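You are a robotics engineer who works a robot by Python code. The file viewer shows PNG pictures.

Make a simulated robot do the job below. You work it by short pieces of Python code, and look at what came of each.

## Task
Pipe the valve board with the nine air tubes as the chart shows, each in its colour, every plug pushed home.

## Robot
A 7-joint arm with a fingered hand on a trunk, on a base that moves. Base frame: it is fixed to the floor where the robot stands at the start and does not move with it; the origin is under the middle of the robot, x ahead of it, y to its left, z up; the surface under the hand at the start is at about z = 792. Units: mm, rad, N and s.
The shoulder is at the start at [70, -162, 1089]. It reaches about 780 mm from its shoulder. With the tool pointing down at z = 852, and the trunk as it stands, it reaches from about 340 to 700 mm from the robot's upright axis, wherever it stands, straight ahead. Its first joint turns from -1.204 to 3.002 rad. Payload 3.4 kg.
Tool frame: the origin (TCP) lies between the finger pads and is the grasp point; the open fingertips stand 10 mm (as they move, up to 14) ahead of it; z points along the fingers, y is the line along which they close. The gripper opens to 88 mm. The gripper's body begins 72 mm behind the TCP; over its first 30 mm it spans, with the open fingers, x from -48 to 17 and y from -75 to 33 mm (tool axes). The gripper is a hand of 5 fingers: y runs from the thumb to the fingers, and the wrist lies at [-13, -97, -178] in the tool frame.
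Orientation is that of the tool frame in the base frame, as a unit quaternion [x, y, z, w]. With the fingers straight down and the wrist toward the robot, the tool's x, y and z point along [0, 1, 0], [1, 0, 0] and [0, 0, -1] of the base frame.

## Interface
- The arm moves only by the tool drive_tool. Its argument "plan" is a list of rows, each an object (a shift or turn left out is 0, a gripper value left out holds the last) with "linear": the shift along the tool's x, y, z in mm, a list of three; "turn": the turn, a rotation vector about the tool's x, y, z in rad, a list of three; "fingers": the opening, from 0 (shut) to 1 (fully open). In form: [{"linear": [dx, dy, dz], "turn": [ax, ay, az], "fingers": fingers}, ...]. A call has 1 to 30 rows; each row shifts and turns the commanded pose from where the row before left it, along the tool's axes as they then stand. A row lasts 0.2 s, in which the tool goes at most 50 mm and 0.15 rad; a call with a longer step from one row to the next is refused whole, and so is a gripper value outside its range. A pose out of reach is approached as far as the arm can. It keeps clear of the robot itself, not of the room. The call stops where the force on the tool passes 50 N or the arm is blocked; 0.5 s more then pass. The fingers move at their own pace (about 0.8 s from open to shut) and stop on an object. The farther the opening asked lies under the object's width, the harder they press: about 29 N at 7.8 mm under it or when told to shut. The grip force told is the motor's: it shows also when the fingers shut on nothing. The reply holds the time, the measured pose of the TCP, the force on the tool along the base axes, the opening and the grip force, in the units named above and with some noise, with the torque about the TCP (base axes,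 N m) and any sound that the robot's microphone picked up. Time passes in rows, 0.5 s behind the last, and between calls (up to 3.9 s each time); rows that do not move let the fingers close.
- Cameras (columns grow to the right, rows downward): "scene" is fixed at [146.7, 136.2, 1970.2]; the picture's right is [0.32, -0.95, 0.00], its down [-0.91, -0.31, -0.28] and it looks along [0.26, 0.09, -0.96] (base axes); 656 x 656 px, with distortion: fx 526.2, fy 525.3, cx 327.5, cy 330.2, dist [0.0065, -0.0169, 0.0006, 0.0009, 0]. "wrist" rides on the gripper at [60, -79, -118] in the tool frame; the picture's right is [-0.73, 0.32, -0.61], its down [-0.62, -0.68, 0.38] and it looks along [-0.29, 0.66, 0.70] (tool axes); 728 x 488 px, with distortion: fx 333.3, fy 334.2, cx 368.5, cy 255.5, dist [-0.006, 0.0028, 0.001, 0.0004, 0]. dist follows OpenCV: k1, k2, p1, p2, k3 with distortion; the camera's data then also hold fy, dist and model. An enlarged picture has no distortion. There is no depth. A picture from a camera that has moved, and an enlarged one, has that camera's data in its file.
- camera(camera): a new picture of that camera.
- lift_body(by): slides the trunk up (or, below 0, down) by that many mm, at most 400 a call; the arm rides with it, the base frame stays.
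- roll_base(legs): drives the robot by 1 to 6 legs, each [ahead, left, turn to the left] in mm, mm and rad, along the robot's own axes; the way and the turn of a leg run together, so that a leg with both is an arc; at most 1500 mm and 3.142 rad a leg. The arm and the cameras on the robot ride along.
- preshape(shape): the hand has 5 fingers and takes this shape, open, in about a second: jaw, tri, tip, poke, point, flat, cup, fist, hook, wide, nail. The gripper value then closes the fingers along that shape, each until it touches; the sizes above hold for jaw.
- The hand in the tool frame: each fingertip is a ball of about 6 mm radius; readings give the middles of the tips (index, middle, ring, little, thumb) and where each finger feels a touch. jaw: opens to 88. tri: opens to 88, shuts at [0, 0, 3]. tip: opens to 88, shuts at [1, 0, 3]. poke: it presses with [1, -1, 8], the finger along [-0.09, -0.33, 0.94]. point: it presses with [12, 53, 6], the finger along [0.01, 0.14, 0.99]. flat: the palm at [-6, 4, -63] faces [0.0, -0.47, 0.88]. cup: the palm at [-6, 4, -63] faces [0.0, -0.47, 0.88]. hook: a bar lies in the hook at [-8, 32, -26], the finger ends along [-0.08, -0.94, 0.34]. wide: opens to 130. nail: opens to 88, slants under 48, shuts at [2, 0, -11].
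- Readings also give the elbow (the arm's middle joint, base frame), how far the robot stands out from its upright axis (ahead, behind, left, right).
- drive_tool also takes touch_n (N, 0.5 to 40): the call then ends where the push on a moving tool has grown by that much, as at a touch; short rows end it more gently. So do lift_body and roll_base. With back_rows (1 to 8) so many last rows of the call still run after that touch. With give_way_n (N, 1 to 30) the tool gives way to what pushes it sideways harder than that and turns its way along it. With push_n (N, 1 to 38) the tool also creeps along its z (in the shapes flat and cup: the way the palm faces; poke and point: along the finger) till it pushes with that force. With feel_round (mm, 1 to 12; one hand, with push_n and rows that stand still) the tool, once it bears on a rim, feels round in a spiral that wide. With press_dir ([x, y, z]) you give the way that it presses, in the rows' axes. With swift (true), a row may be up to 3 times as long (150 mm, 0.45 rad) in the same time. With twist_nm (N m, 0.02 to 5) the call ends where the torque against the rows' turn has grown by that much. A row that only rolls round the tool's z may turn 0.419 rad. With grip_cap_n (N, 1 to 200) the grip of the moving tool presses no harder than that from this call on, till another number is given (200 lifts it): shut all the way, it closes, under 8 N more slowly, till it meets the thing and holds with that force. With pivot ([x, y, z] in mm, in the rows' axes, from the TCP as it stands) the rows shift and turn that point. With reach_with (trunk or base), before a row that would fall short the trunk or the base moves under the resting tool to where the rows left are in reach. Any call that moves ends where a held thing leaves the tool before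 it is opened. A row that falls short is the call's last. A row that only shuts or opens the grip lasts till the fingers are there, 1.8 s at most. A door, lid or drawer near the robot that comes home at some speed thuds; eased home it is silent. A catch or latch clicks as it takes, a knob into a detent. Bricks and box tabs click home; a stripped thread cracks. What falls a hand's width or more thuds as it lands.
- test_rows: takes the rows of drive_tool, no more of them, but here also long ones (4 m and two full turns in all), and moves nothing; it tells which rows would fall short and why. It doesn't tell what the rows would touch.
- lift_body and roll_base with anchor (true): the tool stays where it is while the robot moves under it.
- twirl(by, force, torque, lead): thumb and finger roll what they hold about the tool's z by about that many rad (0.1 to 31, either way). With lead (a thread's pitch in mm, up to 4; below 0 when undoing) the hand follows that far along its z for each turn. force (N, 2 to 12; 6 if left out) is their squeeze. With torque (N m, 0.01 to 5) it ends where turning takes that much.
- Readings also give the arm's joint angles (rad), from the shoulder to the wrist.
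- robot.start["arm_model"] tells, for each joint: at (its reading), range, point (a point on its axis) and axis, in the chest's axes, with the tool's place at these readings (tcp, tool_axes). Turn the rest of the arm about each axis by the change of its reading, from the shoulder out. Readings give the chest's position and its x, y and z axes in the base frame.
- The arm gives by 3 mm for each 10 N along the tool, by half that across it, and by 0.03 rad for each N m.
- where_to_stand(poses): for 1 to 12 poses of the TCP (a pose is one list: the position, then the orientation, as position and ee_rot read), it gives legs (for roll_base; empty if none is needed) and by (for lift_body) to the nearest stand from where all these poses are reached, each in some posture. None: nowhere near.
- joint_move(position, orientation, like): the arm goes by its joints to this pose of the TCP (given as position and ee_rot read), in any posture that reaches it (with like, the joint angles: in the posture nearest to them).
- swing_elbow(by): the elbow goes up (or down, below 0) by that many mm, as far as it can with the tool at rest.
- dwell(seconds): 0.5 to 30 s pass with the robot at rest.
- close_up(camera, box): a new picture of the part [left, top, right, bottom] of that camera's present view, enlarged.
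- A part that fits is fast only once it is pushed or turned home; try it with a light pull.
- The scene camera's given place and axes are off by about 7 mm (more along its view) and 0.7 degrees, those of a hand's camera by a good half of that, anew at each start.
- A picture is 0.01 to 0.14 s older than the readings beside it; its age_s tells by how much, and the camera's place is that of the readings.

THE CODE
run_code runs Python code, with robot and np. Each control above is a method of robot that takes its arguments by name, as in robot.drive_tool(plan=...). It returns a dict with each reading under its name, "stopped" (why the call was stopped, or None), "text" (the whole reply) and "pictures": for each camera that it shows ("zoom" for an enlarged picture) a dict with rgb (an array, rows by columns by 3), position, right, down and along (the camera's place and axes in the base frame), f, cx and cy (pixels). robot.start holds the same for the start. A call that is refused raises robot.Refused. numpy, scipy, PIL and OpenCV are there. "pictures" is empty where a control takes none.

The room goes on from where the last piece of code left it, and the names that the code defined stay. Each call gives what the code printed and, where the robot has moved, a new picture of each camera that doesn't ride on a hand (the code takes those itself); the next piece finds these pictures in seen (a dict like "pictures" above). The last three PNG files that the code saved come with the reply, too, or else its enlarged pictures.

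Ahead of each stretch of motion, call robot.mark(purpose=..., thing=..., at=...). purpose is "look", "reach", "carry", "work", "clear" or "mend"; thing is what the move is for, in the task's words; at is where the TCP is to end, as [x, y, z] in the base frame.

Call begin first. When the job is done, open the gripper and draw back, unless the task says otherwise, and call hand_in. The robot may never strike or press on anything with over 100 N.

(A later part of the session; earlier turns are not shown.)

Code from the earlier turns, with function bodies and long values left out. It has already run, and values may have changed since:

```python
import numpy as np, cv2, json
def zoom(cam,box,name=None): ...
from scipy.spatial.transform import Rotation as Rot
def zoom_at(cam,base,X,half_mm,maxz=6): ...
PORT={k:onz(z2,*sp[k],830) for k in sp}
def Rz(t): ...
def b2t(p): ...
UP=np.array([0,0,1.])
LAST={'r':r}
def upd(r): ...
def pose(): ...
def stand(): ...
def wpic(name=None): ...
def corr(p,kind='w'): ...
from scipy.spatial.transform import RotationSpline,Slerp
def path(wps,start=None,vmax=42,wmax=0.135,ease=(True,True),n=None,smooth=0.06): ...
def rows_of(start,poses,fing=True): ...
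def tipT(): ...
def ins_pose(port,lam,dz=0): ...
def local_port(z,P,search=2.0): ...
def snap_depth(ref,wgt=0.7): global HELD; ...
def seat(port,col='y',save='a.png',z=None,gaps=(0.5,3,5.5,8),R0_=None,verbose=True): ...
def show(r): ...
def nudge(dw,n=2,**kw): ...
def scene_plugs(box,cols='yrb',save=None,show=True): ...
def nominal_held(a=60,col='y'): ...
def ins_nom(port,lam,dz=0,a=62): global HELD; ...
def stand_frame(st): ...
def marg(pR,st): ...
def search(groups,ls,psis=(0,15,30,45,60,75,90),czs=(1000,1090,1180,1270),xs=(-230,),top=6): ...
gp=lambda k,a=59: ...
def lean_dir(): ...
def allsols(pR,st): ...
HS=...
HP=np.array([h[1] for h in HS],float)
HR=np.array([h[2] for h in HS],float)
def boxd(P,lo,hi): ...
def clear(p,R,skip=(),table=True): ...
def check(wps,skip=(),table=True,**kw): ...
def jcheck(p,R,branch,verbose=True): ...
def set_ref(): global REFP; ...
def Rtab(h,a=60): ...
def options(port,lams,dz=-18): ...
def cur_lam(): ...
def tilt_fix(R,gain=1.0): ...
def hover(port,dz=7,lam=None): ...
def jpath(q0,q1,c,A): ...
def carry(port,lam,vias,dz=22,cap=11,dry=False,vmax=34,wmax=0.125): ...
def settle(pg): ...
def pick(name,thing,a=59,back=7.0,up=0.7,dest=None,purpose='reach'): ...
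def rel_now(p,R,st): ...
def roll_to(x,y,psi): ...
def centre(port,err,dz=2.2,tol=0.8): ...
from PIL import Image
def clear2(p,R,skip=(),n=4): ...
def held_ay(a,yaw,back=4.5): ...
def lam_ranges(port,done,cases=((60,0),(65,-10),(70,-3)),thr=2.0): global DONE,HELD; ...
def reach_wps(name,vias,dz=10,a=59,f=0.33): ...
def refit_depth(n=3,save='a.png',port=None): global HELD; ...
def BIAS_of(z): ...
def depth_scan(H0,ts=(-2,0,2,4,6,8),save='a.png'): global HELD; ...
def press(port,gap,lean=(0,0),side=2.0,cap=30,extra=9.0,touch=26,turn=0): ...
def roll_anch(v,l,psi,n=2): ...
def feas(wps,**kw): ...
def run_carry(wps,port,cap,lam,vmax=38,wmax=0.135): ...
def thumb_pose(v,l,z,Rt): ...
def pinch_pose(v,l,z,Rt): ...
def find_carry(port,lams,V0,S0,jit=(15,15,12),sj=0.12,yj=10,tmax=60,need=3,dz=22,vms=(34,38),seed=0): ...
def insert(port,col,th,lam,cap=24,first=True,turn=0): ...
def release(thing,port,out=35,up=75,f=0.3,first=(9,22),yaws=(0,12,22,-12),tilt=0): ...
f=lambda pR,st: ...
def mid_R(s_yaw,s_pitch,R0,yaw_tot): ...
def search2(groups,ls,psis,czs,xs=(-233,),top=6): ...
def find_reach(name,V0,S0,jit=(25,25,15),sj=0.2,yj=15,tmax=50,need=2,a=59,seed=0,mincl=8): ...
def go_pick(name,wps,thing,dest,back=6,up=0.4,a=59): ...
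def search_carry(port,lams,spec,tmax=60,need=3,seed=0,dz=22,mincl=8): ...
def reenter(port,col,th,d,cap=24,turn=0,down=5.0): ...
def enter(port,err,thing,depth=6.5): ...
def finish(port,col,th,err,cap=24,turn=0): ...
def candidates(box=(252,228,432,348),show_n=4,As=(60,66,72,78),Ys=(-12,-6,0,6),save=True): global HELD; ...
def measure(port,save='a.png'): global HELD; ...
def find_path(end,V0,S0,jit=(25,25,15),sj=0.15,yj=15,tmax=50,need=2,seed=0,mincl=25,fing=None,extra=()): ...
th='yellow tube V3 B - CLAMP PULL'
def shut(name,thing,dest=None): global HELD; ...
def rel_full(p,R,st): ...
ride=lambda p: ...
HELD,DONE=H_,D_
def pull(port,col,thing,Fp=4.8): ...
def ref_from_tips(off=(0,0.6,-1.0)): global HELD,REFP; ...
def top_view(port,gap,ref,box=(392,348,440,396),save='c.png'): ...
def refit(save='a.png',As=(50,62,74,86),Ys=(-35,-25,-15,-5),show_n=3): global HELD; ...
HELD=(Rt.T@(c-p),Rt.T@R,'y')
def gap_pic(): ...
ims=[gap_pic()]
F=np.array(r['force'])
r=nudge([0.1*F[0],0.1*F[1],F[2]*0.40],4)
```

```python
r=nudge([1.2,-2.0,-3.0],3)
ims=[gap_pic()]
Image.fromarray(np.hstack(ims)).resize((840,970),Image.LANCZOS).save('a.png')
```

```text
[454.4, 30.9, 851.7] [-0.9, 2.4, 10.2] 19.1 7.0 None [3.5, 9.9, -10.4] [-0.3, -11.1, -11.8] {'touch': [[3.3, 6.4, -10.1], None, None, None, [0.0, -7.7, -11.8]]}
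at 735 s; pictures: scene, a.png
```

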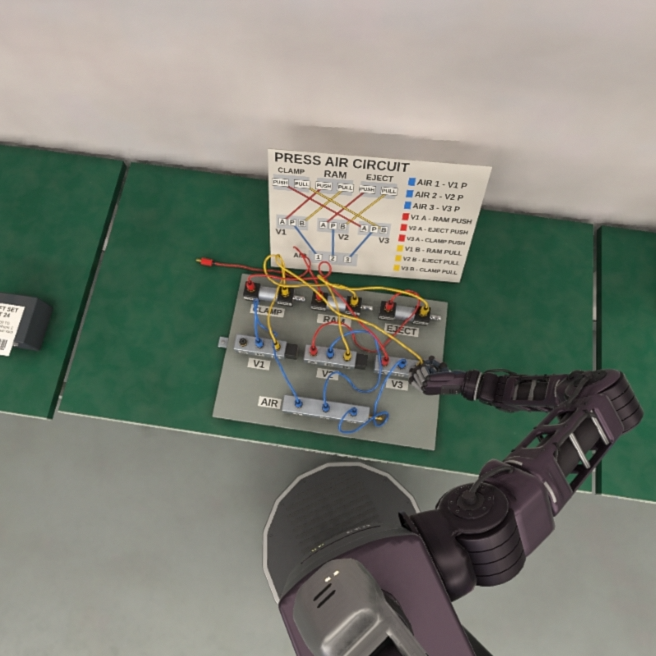

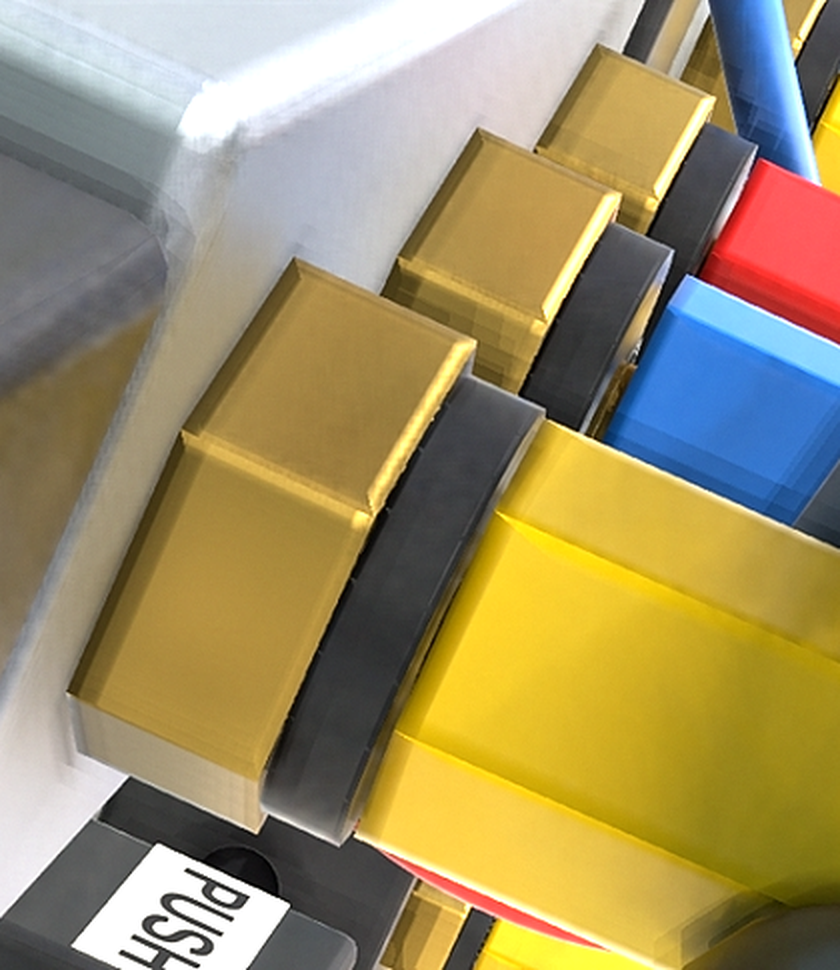

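```python
r=nudge([1.0,-1.0,-3.2],3)
ims=[gap_pic()]
F=np.array(r['force'])
r=nudge([-0.8,1.2,(F[2]-1.5)*0.45],4);ims.append(gap_pic())
Image.fromarray(np.hstack(ims)).save('a.png')
DONE['V3B']='y'
H_=HELD
for a_ in (45,52):
  HELD=held_ay(a_,0,back=8)
  for lam in (250,260,270):
    q=ins_pose('V3P',lam,-13)
    print(a_,lam,clear(*q,skip=('V3P',)),[(st[1:],max([(s[1],s[0]) for s in allsols(q,st)]+[(-1,'')])) for st in [tuple(stand().round()),(-233,-135,10,1290),(-233,-250,15,1290),(-233,-250,33,1290),(-233,-350,33,1290)]])
HELD=H_
```

```text
[454.2, 30.4, 850.4] [-3.8, 3.4, 15.7] 18.5 7.4 None [3.5, 9.9, -10.4] [-2.2, -10.9, -13.4] {'touch': [[2.2, 5.6, -9.7], None, None, None, [-1.2, -7.6, -11.3]]}
[454.9, 29.1, 852.2] [-2.9, 2.8, 2.8] 18.7 7.2 None [3.5, 9.9, -10.4] [-0.5, -11.8, -11.5] {'touch': [[2.8, 5.9, -9.9], None, None, None, [0.7, -8.0, -11.1]]}
45 250 (7.8, 'V3B', 'tMCP') [((np.float64(-132.0), np.float64(33.0), np.float64(1291.0)), (0.55, 'norm')), ((-135, 10, 1290), (0.49, 'norm')), ((-250, 15, 1290), (0.68, 'norm')), ((-250, 33, 1290), (0.78, 'norm')), ((-350, 33, 1290), (0.85, 'norm'))]
45 260 (13.4, 'V3B', 'tMCP') [((np.float64(-132.0), np.float64(33.0), np.float64(1291.0)), (0.4, 'norm')), ((-135, 10, 1290), (0.3, 'norm')), ((-250, 15, 1290), (0.48, 'norm')), ((-250, 33, 1290), (0.59, 'norm')), ((-350, 33, 1290), (0.66, 'norm'))]
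45 270 (13.7, 'V3B', 'palm') [((np.float64(-132.0), np.float64(33.0), np.float64(1291.0)), (0.25, 'norm')), ((-135, 10, 1290), (0.12, 'norm')), ((-250, 15, 1290), (0.26, 'norm')), ((-250, 33, 1290), (0.41, 'norm')), ((-350, 33, 1290), (0.44, 'norm'))]
52 250 (5.2, 'V3B', 'tMCP') [((np.float64(-132.0), np.float64(33.0), np.float64(1291.0)), (0.46, 'norm')), ((-135, 10, 1290), (0.42, 'norm')), ((-250, 15, 1290), (0.63, 'norm')), ((-250, 33, 1290), (0.71, 'norm')), ((-350, 33, 1290), (0.83, 'norm'))]
52 260 (9.8, 'V3B', 'palm') [((np.float64(-132.0), np.float64(33.0), np.float64(1291.0)), (0.3, 'norm')), ((-135, 10, 1290), (0.21, 'norm')), ((-250, 15, 1290), (0.41, 'norm')), ((-250, 33, 1290), (0.52, 'norm')), ((-350, 33, 1290), (0.61, 'norm'))]
52 270 (9.2, 'V3B', 'palm') [((np.float64(-132.0), np.float64(33.0), np.float64(1291.0)), (0.14, 'norm')), ((-135, 10, 1290), (0.01, 'norm')), ((-250, 15, 1290), (0.18, 'norm')), ((-250, 33, 1290), (0.33, 'norm')), ((-350, 33, 1290), (0.38, 'norm'))]
at 737 s; pictures: scene, a.png
```

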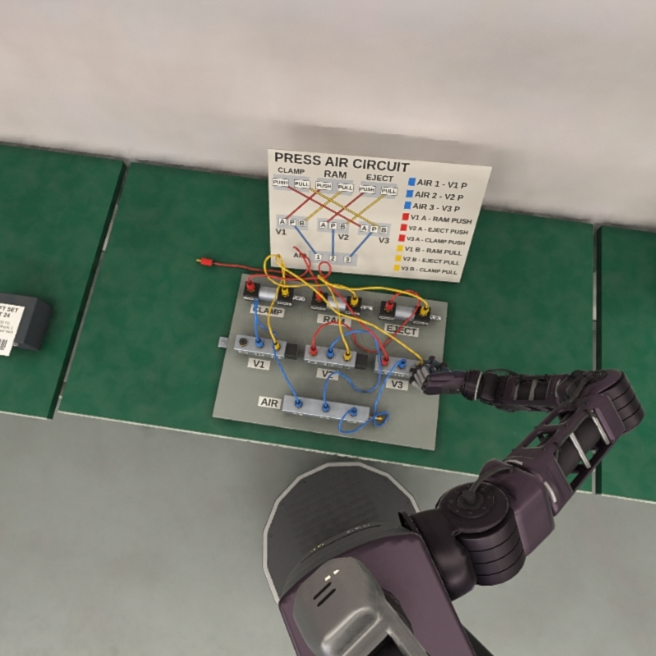

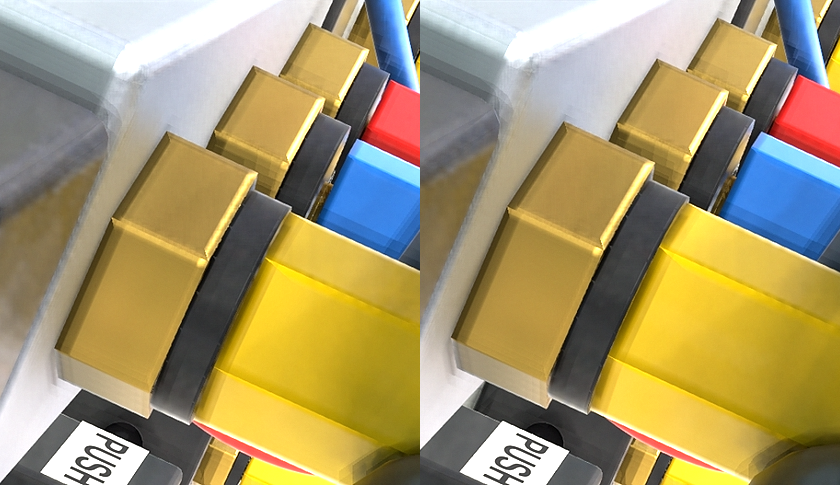

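```python
th='blue tube AIR 3 - V3 P'
HELD=held_ay(56,0,back=8.5);HELD=(HELD[0]+[0,0.8,-0.5],HELD[1],'b')
lam=259
pA,RA=ins_pose('V3B',lam,-13.8+7);pG,RG=ins_pose('V3P',lam,-13)
yv=RG[:,1]
p0,R0p=pose();sl=Slerp([0,1],Rot.from_matrix([R0p,RG]))
pv=np.array([2.5,-2.0,-11.5]);pin0=p0+R0p@pv;Rm=sl(0.5).as_matrix()
wps=[(pin0+UP*6+yv*2-Rm@pv,Rm,0.36),(pA+yv*8,RA,0.45),(pG+UP*7+yv*1,RG,0.40),(pG,RG,0.3)]
LAST['f']=0.28
st,ps=path(wps,start=(p0+UP*0.5,R0p),vmax=7,wmax=0.09,smooth=0.04)
rows=[{'linear':(R0p.T@np.array([-0.3,0.3,0.5])).tolist(),'fingers':0.2},{'linear':[0,0,0],'fingers':0.28}]+rows_of(st,ps)
print(len(rows),robot.test_rows(plan=rows)['text'][:200])
print([clear(q,Rq,skip=('V3P','V3B'))[0] for q,Rq,_ in ps])
def hand_to_plug(q,Rq,port,f_):
    P=HP.copy();w=(f_-0.3)*44
    for i,h in enumerate(HS):
        if h[0] in('itip','iDIP'):P[i,1]+=w
        if h[0] in('ttip','tIP'):P[i,1]-=w
    Pb=q+P@Rq.T;X=PORT[port];r_=np.linalg.norm(Pb[:,:2]-X[:2],axis=1)
    d=np.minimum(np.hypot(np.maximum(Pb[:,2]-864.5,0),np.maximum(r_-8,0)),np.hypot(np.maximum(Pb[:,2]-872.5,0),np.maximum(r_-3.2,0)))-HR
    return round(float(d.min()),1),HS[int(d.argmin())][0]
print([hand_to_plug(q,Rq,'V3B',f_) for q,Rq,f_ in ps]);print([hand_to_plug(q,Rq,'V3P',f_) for q,Rq,f_ in ps])
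LAST['f']=0
```

```text
18 every row is in reach
fingertips at the last pose, as now bent (base frame): [[431.0, 59.0, 857.0], [442.0, 32.0, 887.0], [443.0, 35.0, 902.0], [444.0, 36.0, 913.0], [452.0, 58.0, 861.0]]
[21.3, 22.2, 23.5, 25.0, 26.7, 28.4, 29.9, 31.4, 32.6, 32.9, 33.0, 33.2, 29.9, 24.8, 23.3, 23.1]
[(0.2, 'mDIP'), (0.5, 'mDIP'), (0.7, 'mDIP'), (1.1, 'mDIP'), (1.8, 'mDIP'), (2.9, 'mDIP'), (2.4, 'ttip'), (1.6, 'ttip'), (1.6, 'ttip'), (4.0, 'ttip'), (8.3, 'ttip'), (12.5, 'mDIP'), (16.6, 'tMCP'), (14.6, 'palm'), (10.8, 'palm'), (9.1, 'palm')]
[(11.2, 'iDIP'), (13.3, 'iDIP'), (15.2, 'itip'), (17.0, 'itip'), (19.1, 'itip'), (21.7, 'itip'), (24.6, 'itip'), (27.5, 'itip'), (25.4, 'ttip'), (19.7, 'ttip'), (14.6, 'ttip'), (10.3, 'ttip'), (7.2, 'ttip'), (5.0, 'mDIP'), (1.1, 'mDIP'), (-0.3, 'mDIP')]
at 737 s; pictures: scene
```

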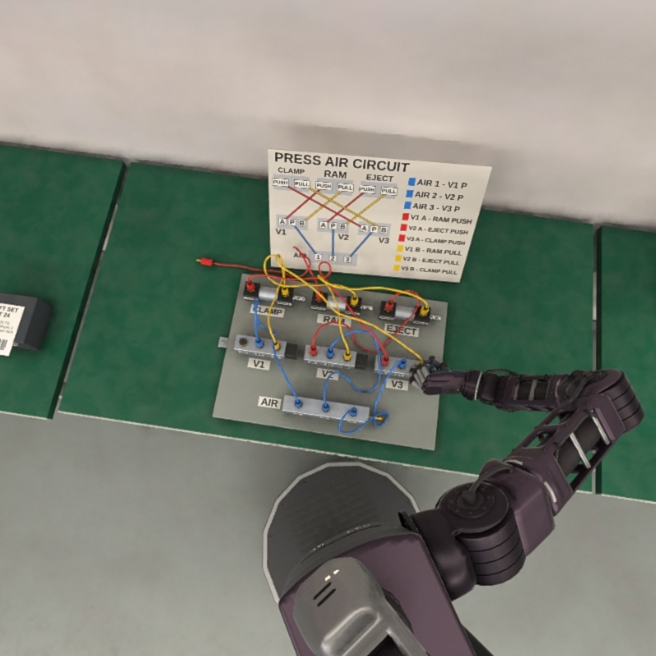

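```python
HELD=held_ay(58,0,back=8.5);HELD=(HELD[0]+[0,0.8,-0.3],HELD[1],'b')
pA,RA=ins_pose('V3B',lam,-13.8+10);pG,RG=ins_pose('V3P',lam,-13);yv=RG[:,1]
sl=Slerp([0,1],Rot.from_matrix([R0p,RG]));Rm=sl(0.45).as_matrix()
wps=[(pin0+UP*8+yv*1.5-Rm@pv,Rm,0.40),(pA+yv*7,RA,0.48),(pG+UP*9+yv*1,RG,0.42),(pG+UP*1.0,RG,0.3)]
LAST['f']=0.28
st,ps=path(wps,start=(p0+UP*0.5,R0p),vmax=7,wmax=0.09,smooth=0.04)
rows=[{'linear':(R0p.T@np.array([-0.3,0.3,0.5])).tolist(),'fingers':0.2},{'linear':[0,0,0],'fingers':0.28}]+rows_of(st,ps)
t=robot.test_rows(plan=rows)['text'];print(t[:30],min(hand_to_plug(q,Rq,k,f_) for q,Rq,f_ in ps[1:] for k in('V3B','V3P')))
if t.startswith('every'):
    robot.mark(purpose='mend',thing=th,at=pG.tolist())
    r=upd(robot.drive_tool(plan=rows,touch_n=8));LAST['f']=0.3;show(r);print(pose()[0]-ps[-1][0],r['joint angles'])
    g,c,R=seat('V3P','b',save='a.png',gaps=(0,2))
    p,Rt=pose();print('pinch on axis',Rt.T@(c-8.5*R[:,2]-p))
    Image.fromarray(wpic()['rgb']).save('b.png')
    z=zoom('scene',[360,310,480,430]);Image.fromarray(z['rgb']).save('c.png')
```

```text
every row is in reach
fingerti (0.6, 'mDIP')
[439.8, 68.2, 856.4] [0.1, -0.2, 0.7] 0.1 26.2 None [1.8, 17.1, -11.2] [1.0, -18.8, -12.0] {}
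[ 0.81 -0.36 -1.08] [1.021, 1.073, -2.136, 1.206, 0.061, 1.1, -0.649]
gap 0.1 lean of top (deg) [-1.68  4.78] shift [0.28 0.21] (57, 0.02, -0.04) [(47, 0.1), (47, 0.4), (47, 0.4), (46, 0.1)]
pinch on axis [ 2.07 -0.61 -9.32]
at 742 s; pictures: scene, a.png, b.png, c.png
```

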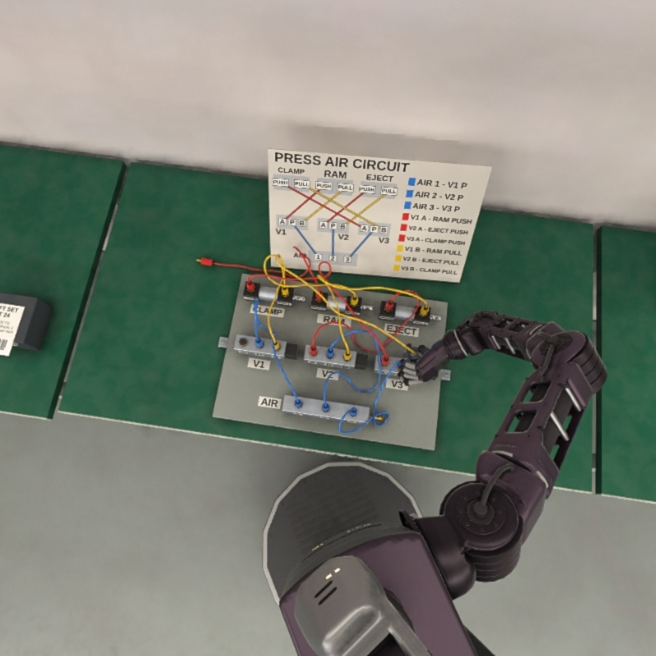

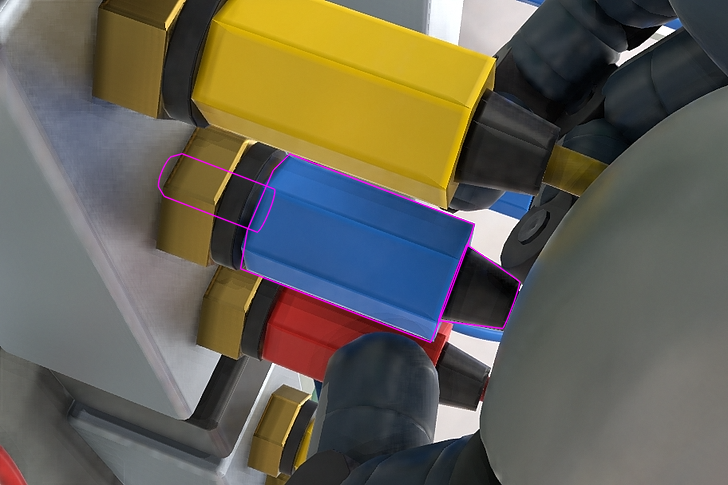

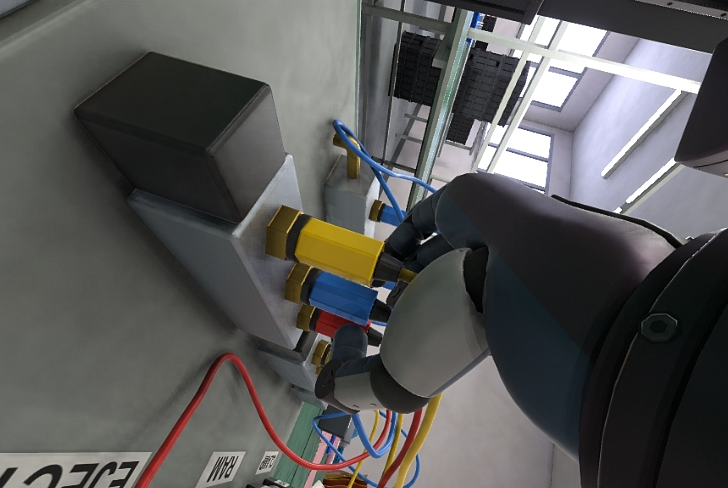

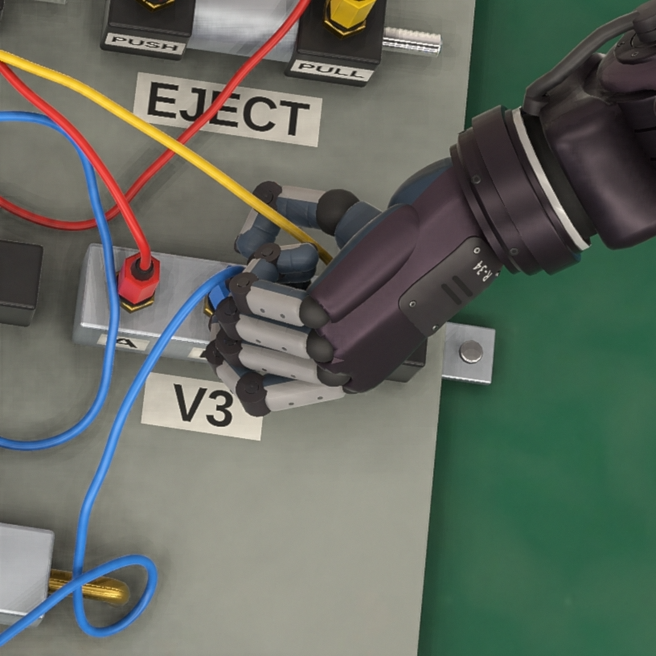

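```python
def gap_pic(port=None,hw=13):
    w=corr(wpic());z=zoom_at('wrist',w,PORT[port]+[0,0,2],hw);im=np.clip(z['rgb']*1.5,0,255).astype(np.uint8);return im[:,154:574]
ims=[gap_pic('V3P')]
r=upd(robot.drive_tool(plan=[{'fingers':0.0},{'linear':[0,0,0]},{'linear':[0,0,0]}],grip_cap_n=17));LAST['f']=0;show(r)
g,c,R=seat('V3P','b',save='b.png',gaps=(0,2));ims.append(gap_pic('V3P'))
p,Rt=pose();print('pinch on axis',Rt.T@(c-8.5*R[:,2]-p))
Image.fromarray(np.hstack(ims)).save('a.png')
```

```text
[440.6, 68.3, 857.8] [-2.2, 0.7, 1.3] 17.7 7.9 None [3.5, 9.1, -9.1] [3.0, -12.1, -11.9] {'mean force': [-1.06, -0.13, 0.19], 'touch': [[4.7, 6.3, -7.5], None, None, None, [1.9, -8.1, -10.6]]}
gap -1.0 lean of top (deg) [-1.8  2.6] shift [-0.67 -0.16] (49, 0.03, -0.13) [(42, -1.0), (42, -1.0), (42, -1.0), (41, -1.0)]
pinch on axis [ 4.93  1.14 -9.13]
at 744 s; pictures: scene, b.png, a.png
```

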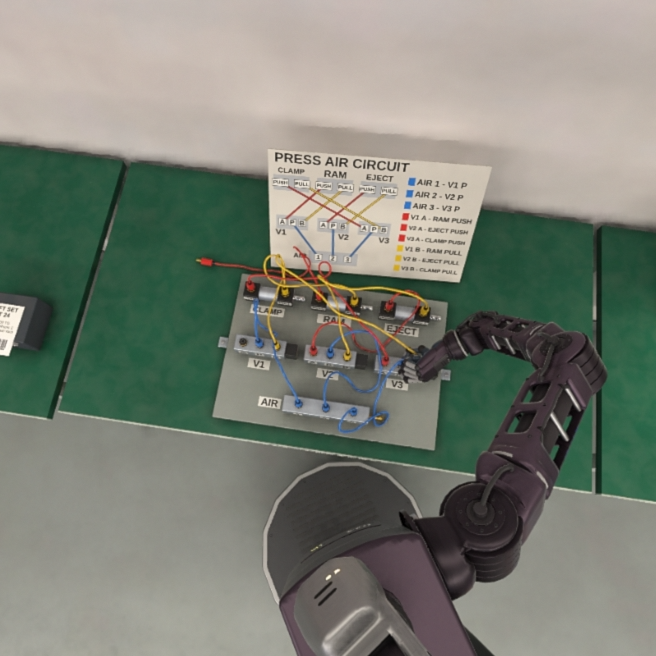

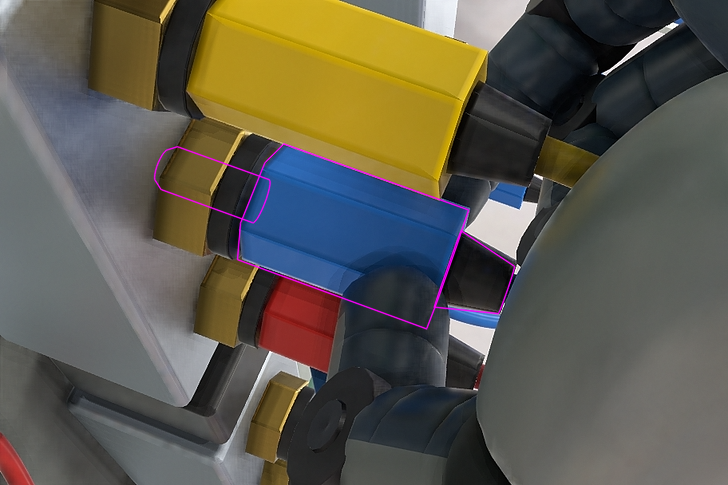

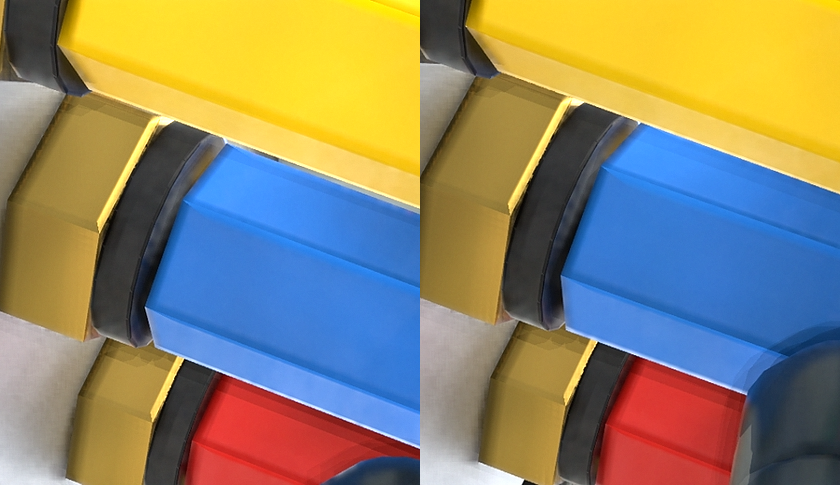

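```python
robot.mark(purpose='work',thing=th,at=(pose()[0]-UP*3).tolist())
r=press('V3P',1.0,np.array([-1.0,2.5]),side=1.3,cap=19,extra=8.5,turn=0)
ims=[gap_pic('V3P')];g,c,R=seat('V3P','b',save='b.png',gaps=(0,2))
Image.fromarray(np.hstack(ims)).resize((840,970),Image.LANCZOS).save('a.png')
```

```text
[440.7, 67.4, 853.3] [-2.3, 2.0, 18.4] 19.5 7.9 None [2.4, 10.0, -9.8] [0.0, -11.0, -13.0] {'touch': [[2.7, 6.5, -7.4], None, None, None, [0.3, -7.0, -11.0]]}
gap -0.5 lean of top (deg) [0.12 0.25] shift [0.27 0.03] (46, 0.02, 0.07) [(41, -0.5), (40, -0.6), (40, -0.5), (40, -0.6)]
at 746 s; pictures: scene, b.png, a.png
```

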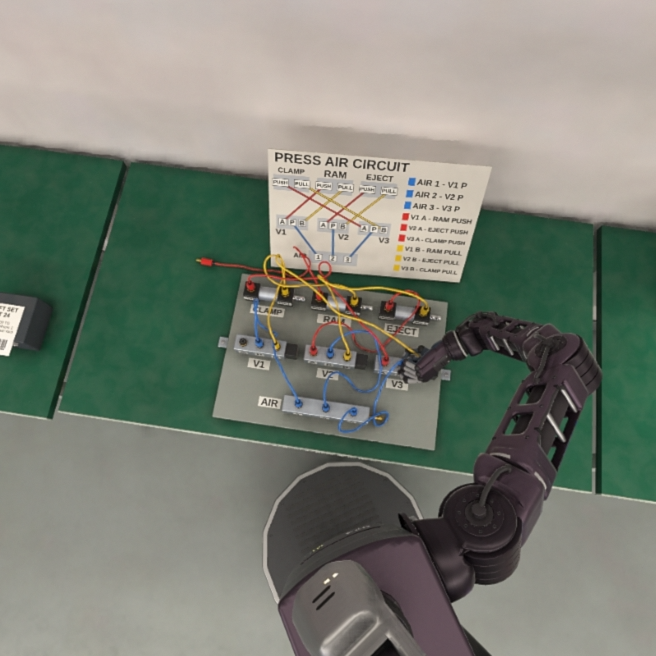

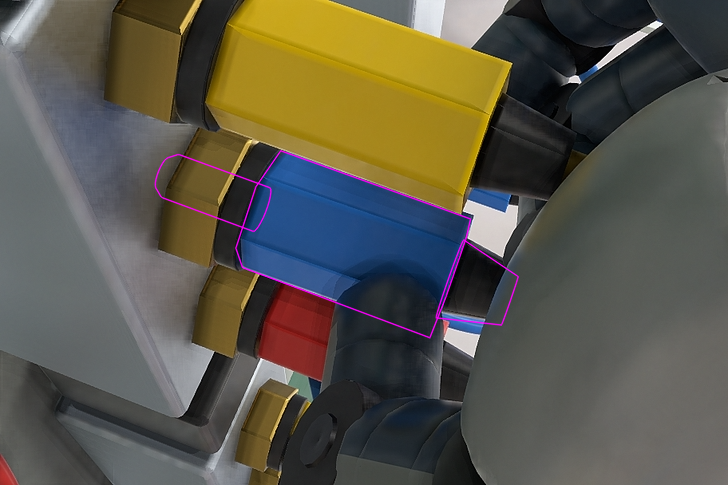

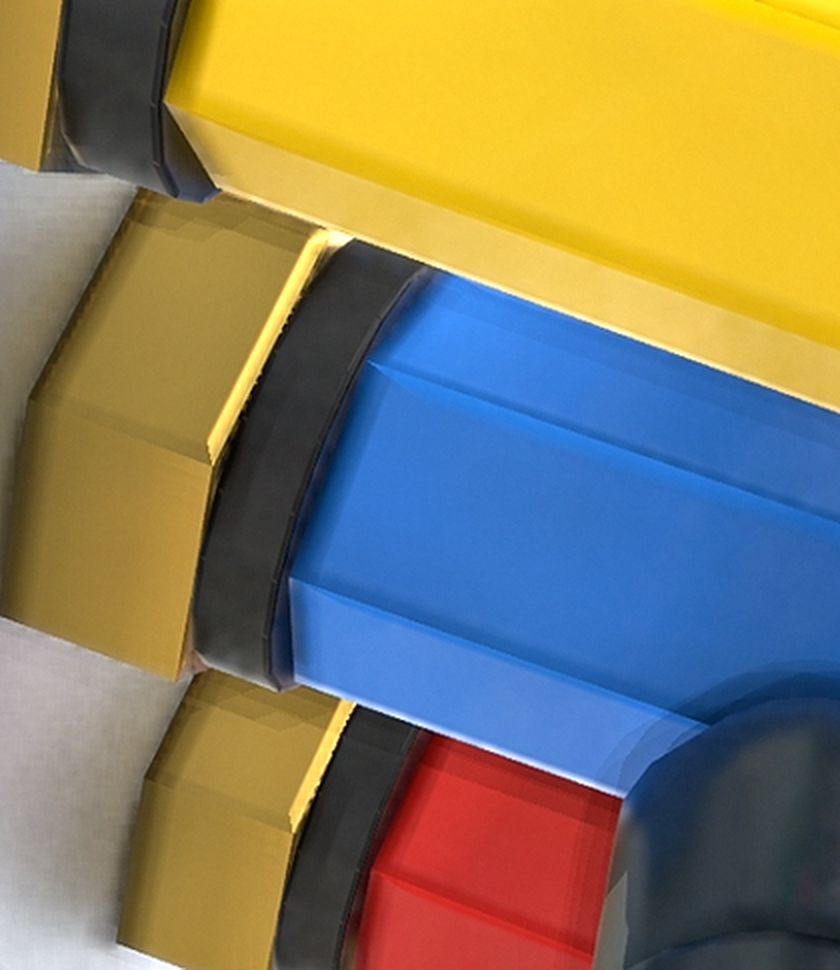

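```python
F=np.array(r['force']);robot.mark(purpose='work',thing=th,at=(pose()[0]+[0,0,4]).tolist())
r=nudge([-0.8,0.8,F[2]*0.42],4,grip_cap_n=15)
ims=[]
for i in range(4):
    if r['force'][2]<-4.6:break
    r=nudge([0.2*r['force'][0],0.2*r['force'][1],min(1.4,(r['force'][2]+5.8)*0.40)],2);ims.append(gap_pic('V3P')[:,:320]);print('   torque',r['torque'])
Image.fromarray(np.hstack(ims)).save('a.png')
```

```text
[441.9, 67.2, 854.0] [-3.3, 0.8, 0.8] 15.5 7.9 None [2.4, 10.0, -9.8] [2.0, -11.9, -13.5] {'touch': [[3.1, 7.0, -8.2], None, None, None, [1.6, -7.1, -11.1]]}
[441.4, 67.3, 854.3] [-1.0, 0.4, -0.6] 15.0 7.3 None [1.4, 8.7, -8.9] [1.7, -12.0, -11.9] {'touch': [[2.5, 6.2, -7.7], None, None, None, [1.7, -8.1, -10.9]]}
   torque [0.01, 0.01, 0.0]
[439.2, 67.9, 855.3] [-1.0, -1.4, 0.4] 14.4 7.2 None [2.8, 9.4, -8.1] [1.7, -12.0, -11.9] {'touch': [[3.3, 5.9, -8.4], None, None, None, [1.7, -7.8, -11.0]]}
   torque [0.04, 0.01, 0.01]
[441.6, 67.7, 855.1] [-2.0, -0.3, -0.2] 14.6 6.8 None [1.9, 8.8, -9.3] [1.7, -12.0, -11.9] {'touch': [[2.6, 5.7, -8.0], None, None, None, [1.3, -7.6, -10.4]]}
   torque [0.06, 0.04, -0.01]
[440.8, 68.8, 858.0] [-1.7, -0.4, -2.6] 15.3 6.6 None [1.9, 8.8, -9.3] [1.7, -12.0, -11.9] {'touch': [[3.1, 5.6, -8.3], None, None, None, [2.5, -8.2, -11.2]]}
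   torque [0.13, 0.03, 0.01]
at 750 s; pictures: scene, a.png
```

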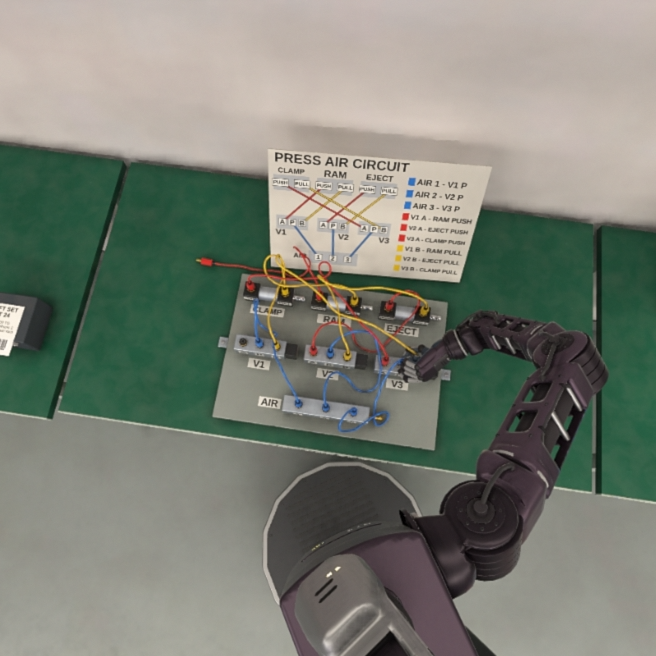

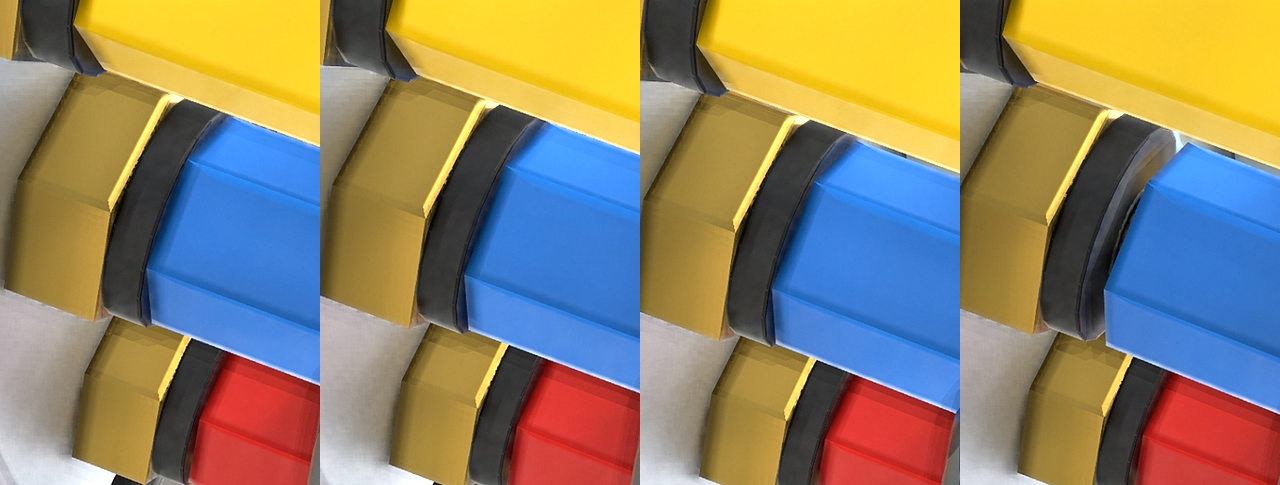

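```python
robot.mark(purpose='work',thing=th,at=(pose()[0]-UP*5).tolist())
r=press('V3P',4.5,np.array([0.,2.0]),side=1.0,cap=19,extra=9.5,turn=0)
ims=[gap_pic('V3P')]
Image.fromarray(np.hstack(ims)).resize((840,970),Image.LANCZOS).save('a.png')
```

```text
[438.8, 67.8, 852.2] [-3.3, 1.9, 15.3] 18.8 7.3 None [2.6, 9.8, -9.4] [-2.0, -10.9, -12.6] {'touch': [[3.2, 7.5, -6.8], None, None, None, [-1.8, -6.8, -12.2]]}
at 752 s; pictures: scene, a.png
```

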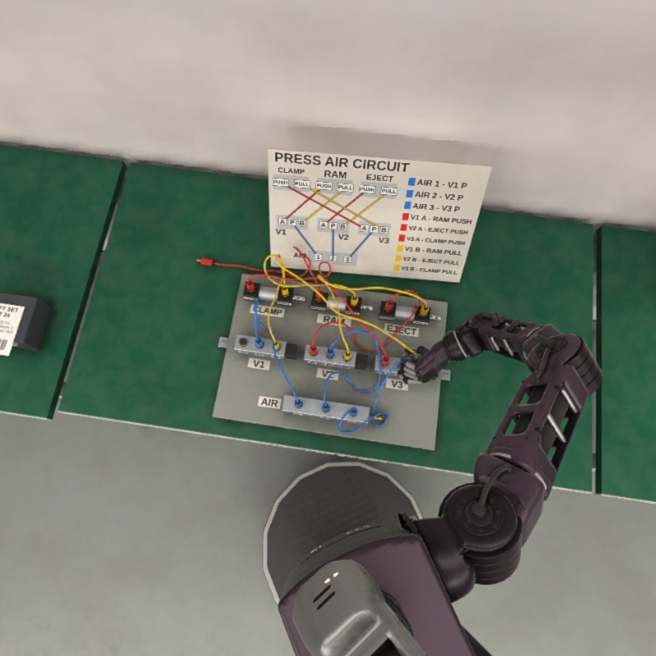

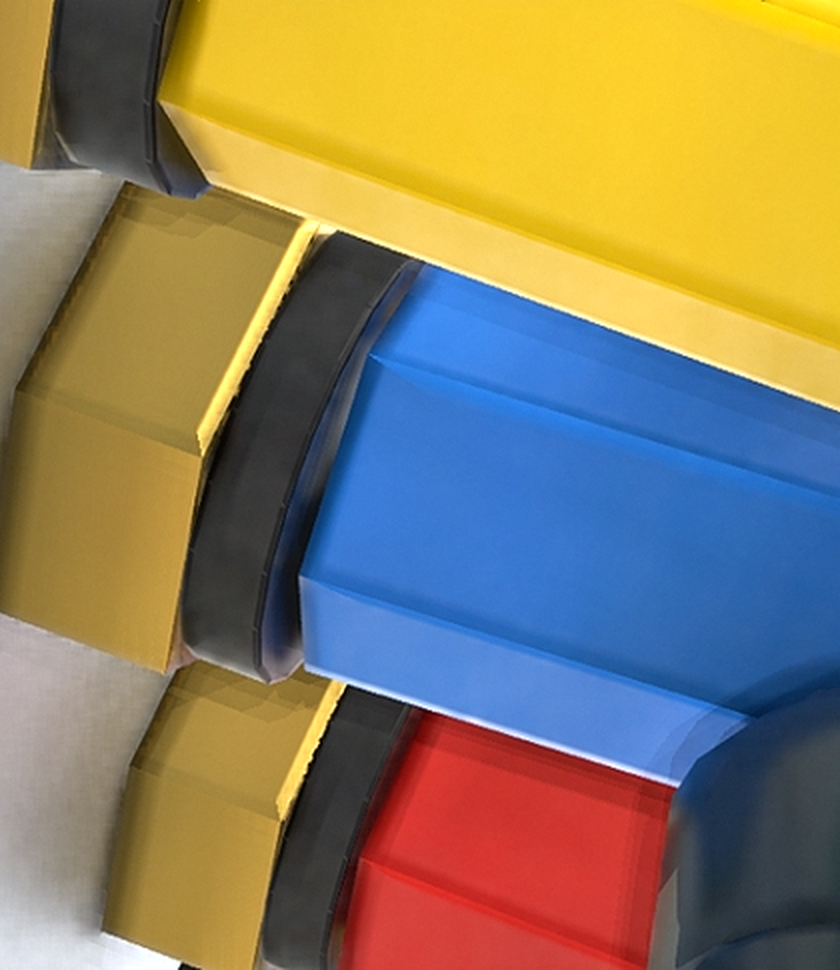

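```python
r=nudge([2.4,-1.6,-1.2],3)
ims=[gap_pic('V3P')]
Image.fromarray(np.hstack(ims)).resize((840,970),Image.LANCZOS).save('a.png')
```

```text
[440.5, 67.9, 849.6] [-5.0, 2.7, 18.5] 19.4 7.9 None [2.6, 9.8, -9.4] [-2.0, -10.9, -13.5] {'touch': [[4.0, 6.7, -7.6], None, None, None, [-2.1, -7.1, -12.3]]}
at 753 s; pictures: scene, a.png
```

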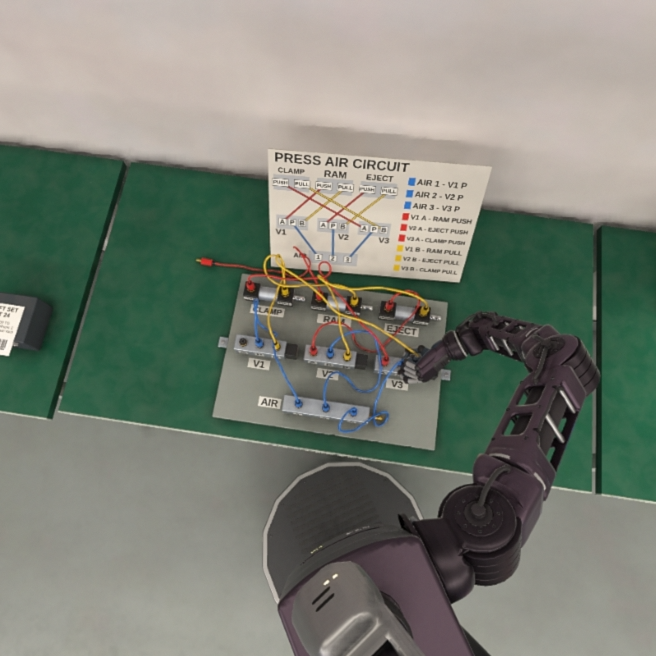

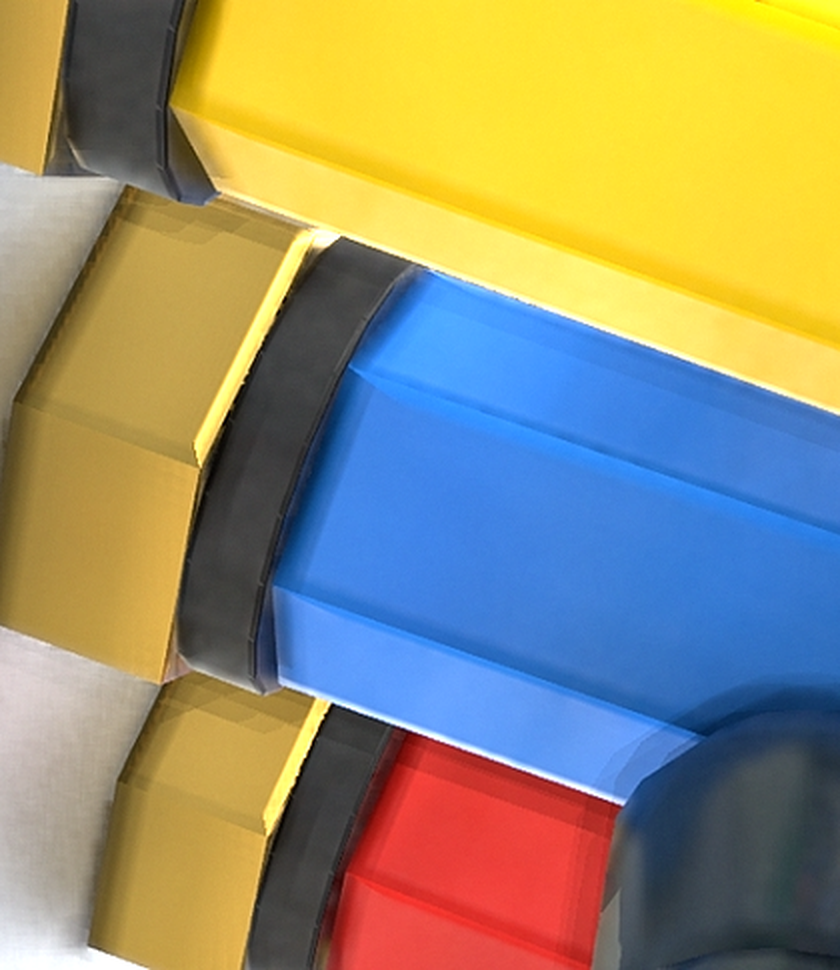

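```python
F=np.array(r['force'])
r=nudge([-1.8,1.2,(F[2]-2.5)*0.42],4);ims=[gap_pic('V3P')]
DONE['V3P']='b'
p0,R0p=pose();h=lean_dir();print(h)
wps=[(pG+UP*8+yv*1,RG,0.42),(pA+yv*6,RA,0.48),(pA+yv*6+h*32+UP*12,RA,0.42),(pA+yv*8+h*52+UP*50,Rz(np.radians(-8))@RA,0.33)]
LAST['f']=0.28
st,ps=path(wps,start=(p0+UP*0.5,R0p),vmax=11,wmax=0.09,smooth=0.035)
rows=[{'linear':(R0p.T@np.array([-0.2,0.2,0.3])).tolist(),'fingers':0.2},{'linear':[0,0,0],'fingers':0.28}]+rows_of(st,ps)
t=robot.test_rows(plan=rows)['text'];print(len(rows),t[:60],[min(hand_to_plug(q,Rq,k,f_) for k in('V3B','V3P'))[0] for q,Rq,f_ in ps],min(clear(q,Rq,('V3P','V3B')) for q,Rq,_ in ps))
if t.startswith('every'):
    robot.mark(purpose='clear',thing=th,at=ps[-1][0].tolist())
    r=upd(robot.drive_tool(plan=rows));LAST['f']=0.33;show(r);print(b2t(pose()[0]),r['joint angles'])
    ims+= [gap_pic('V3P',16),gap_pic('V3B',16)]
    Image.fromarray(wpic()['rgb']).save('b.png')
    z=zoom('scene',[220,230,460,470]);Image.fromarray(z['rgb']).resize((1200,1200),Image.LANCZOS).save('c.png')
else: LAST['f']=0
Image.fromarray(np.hstack(ims)).save('a.png')
```

```text
[441.0, 67.2, 852.9] [-2.8, 2.2, 2.4] 18.6 7.5 None [2.6, 9.8, -9.4] [0.1, -10.4, -13.0] {'touch': [[3.3, 6.7, -8.3], None, None, None, [0.5, -6.9, -11.8]]}
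[-0.02 -1.    0.  ]
16 every row is in reach
fingertips at the last pose, as now be [1.0, 7.6, 12.1, 8.2, 5.3, 6.8, 12.3, 20.0, 29.0, 37.5, 46.5, 54.5, 60.3, 62.8] (23.8, 'V3A', 'itip')
[436.4, -21.3, 911.6] [-0.8, 0.2, 0.3] 0.0 29.2 None [1.1, 20.3, -10.1] [0.9, -21.2, -11.5] {}
[ 196.9  -240.63  911.6 ] [1.028, 1.433, -2.091, 1.464, -0.009, 1.086, -0.648]
at 759 s; pictures: scene, b.png, c.png, a.png
```

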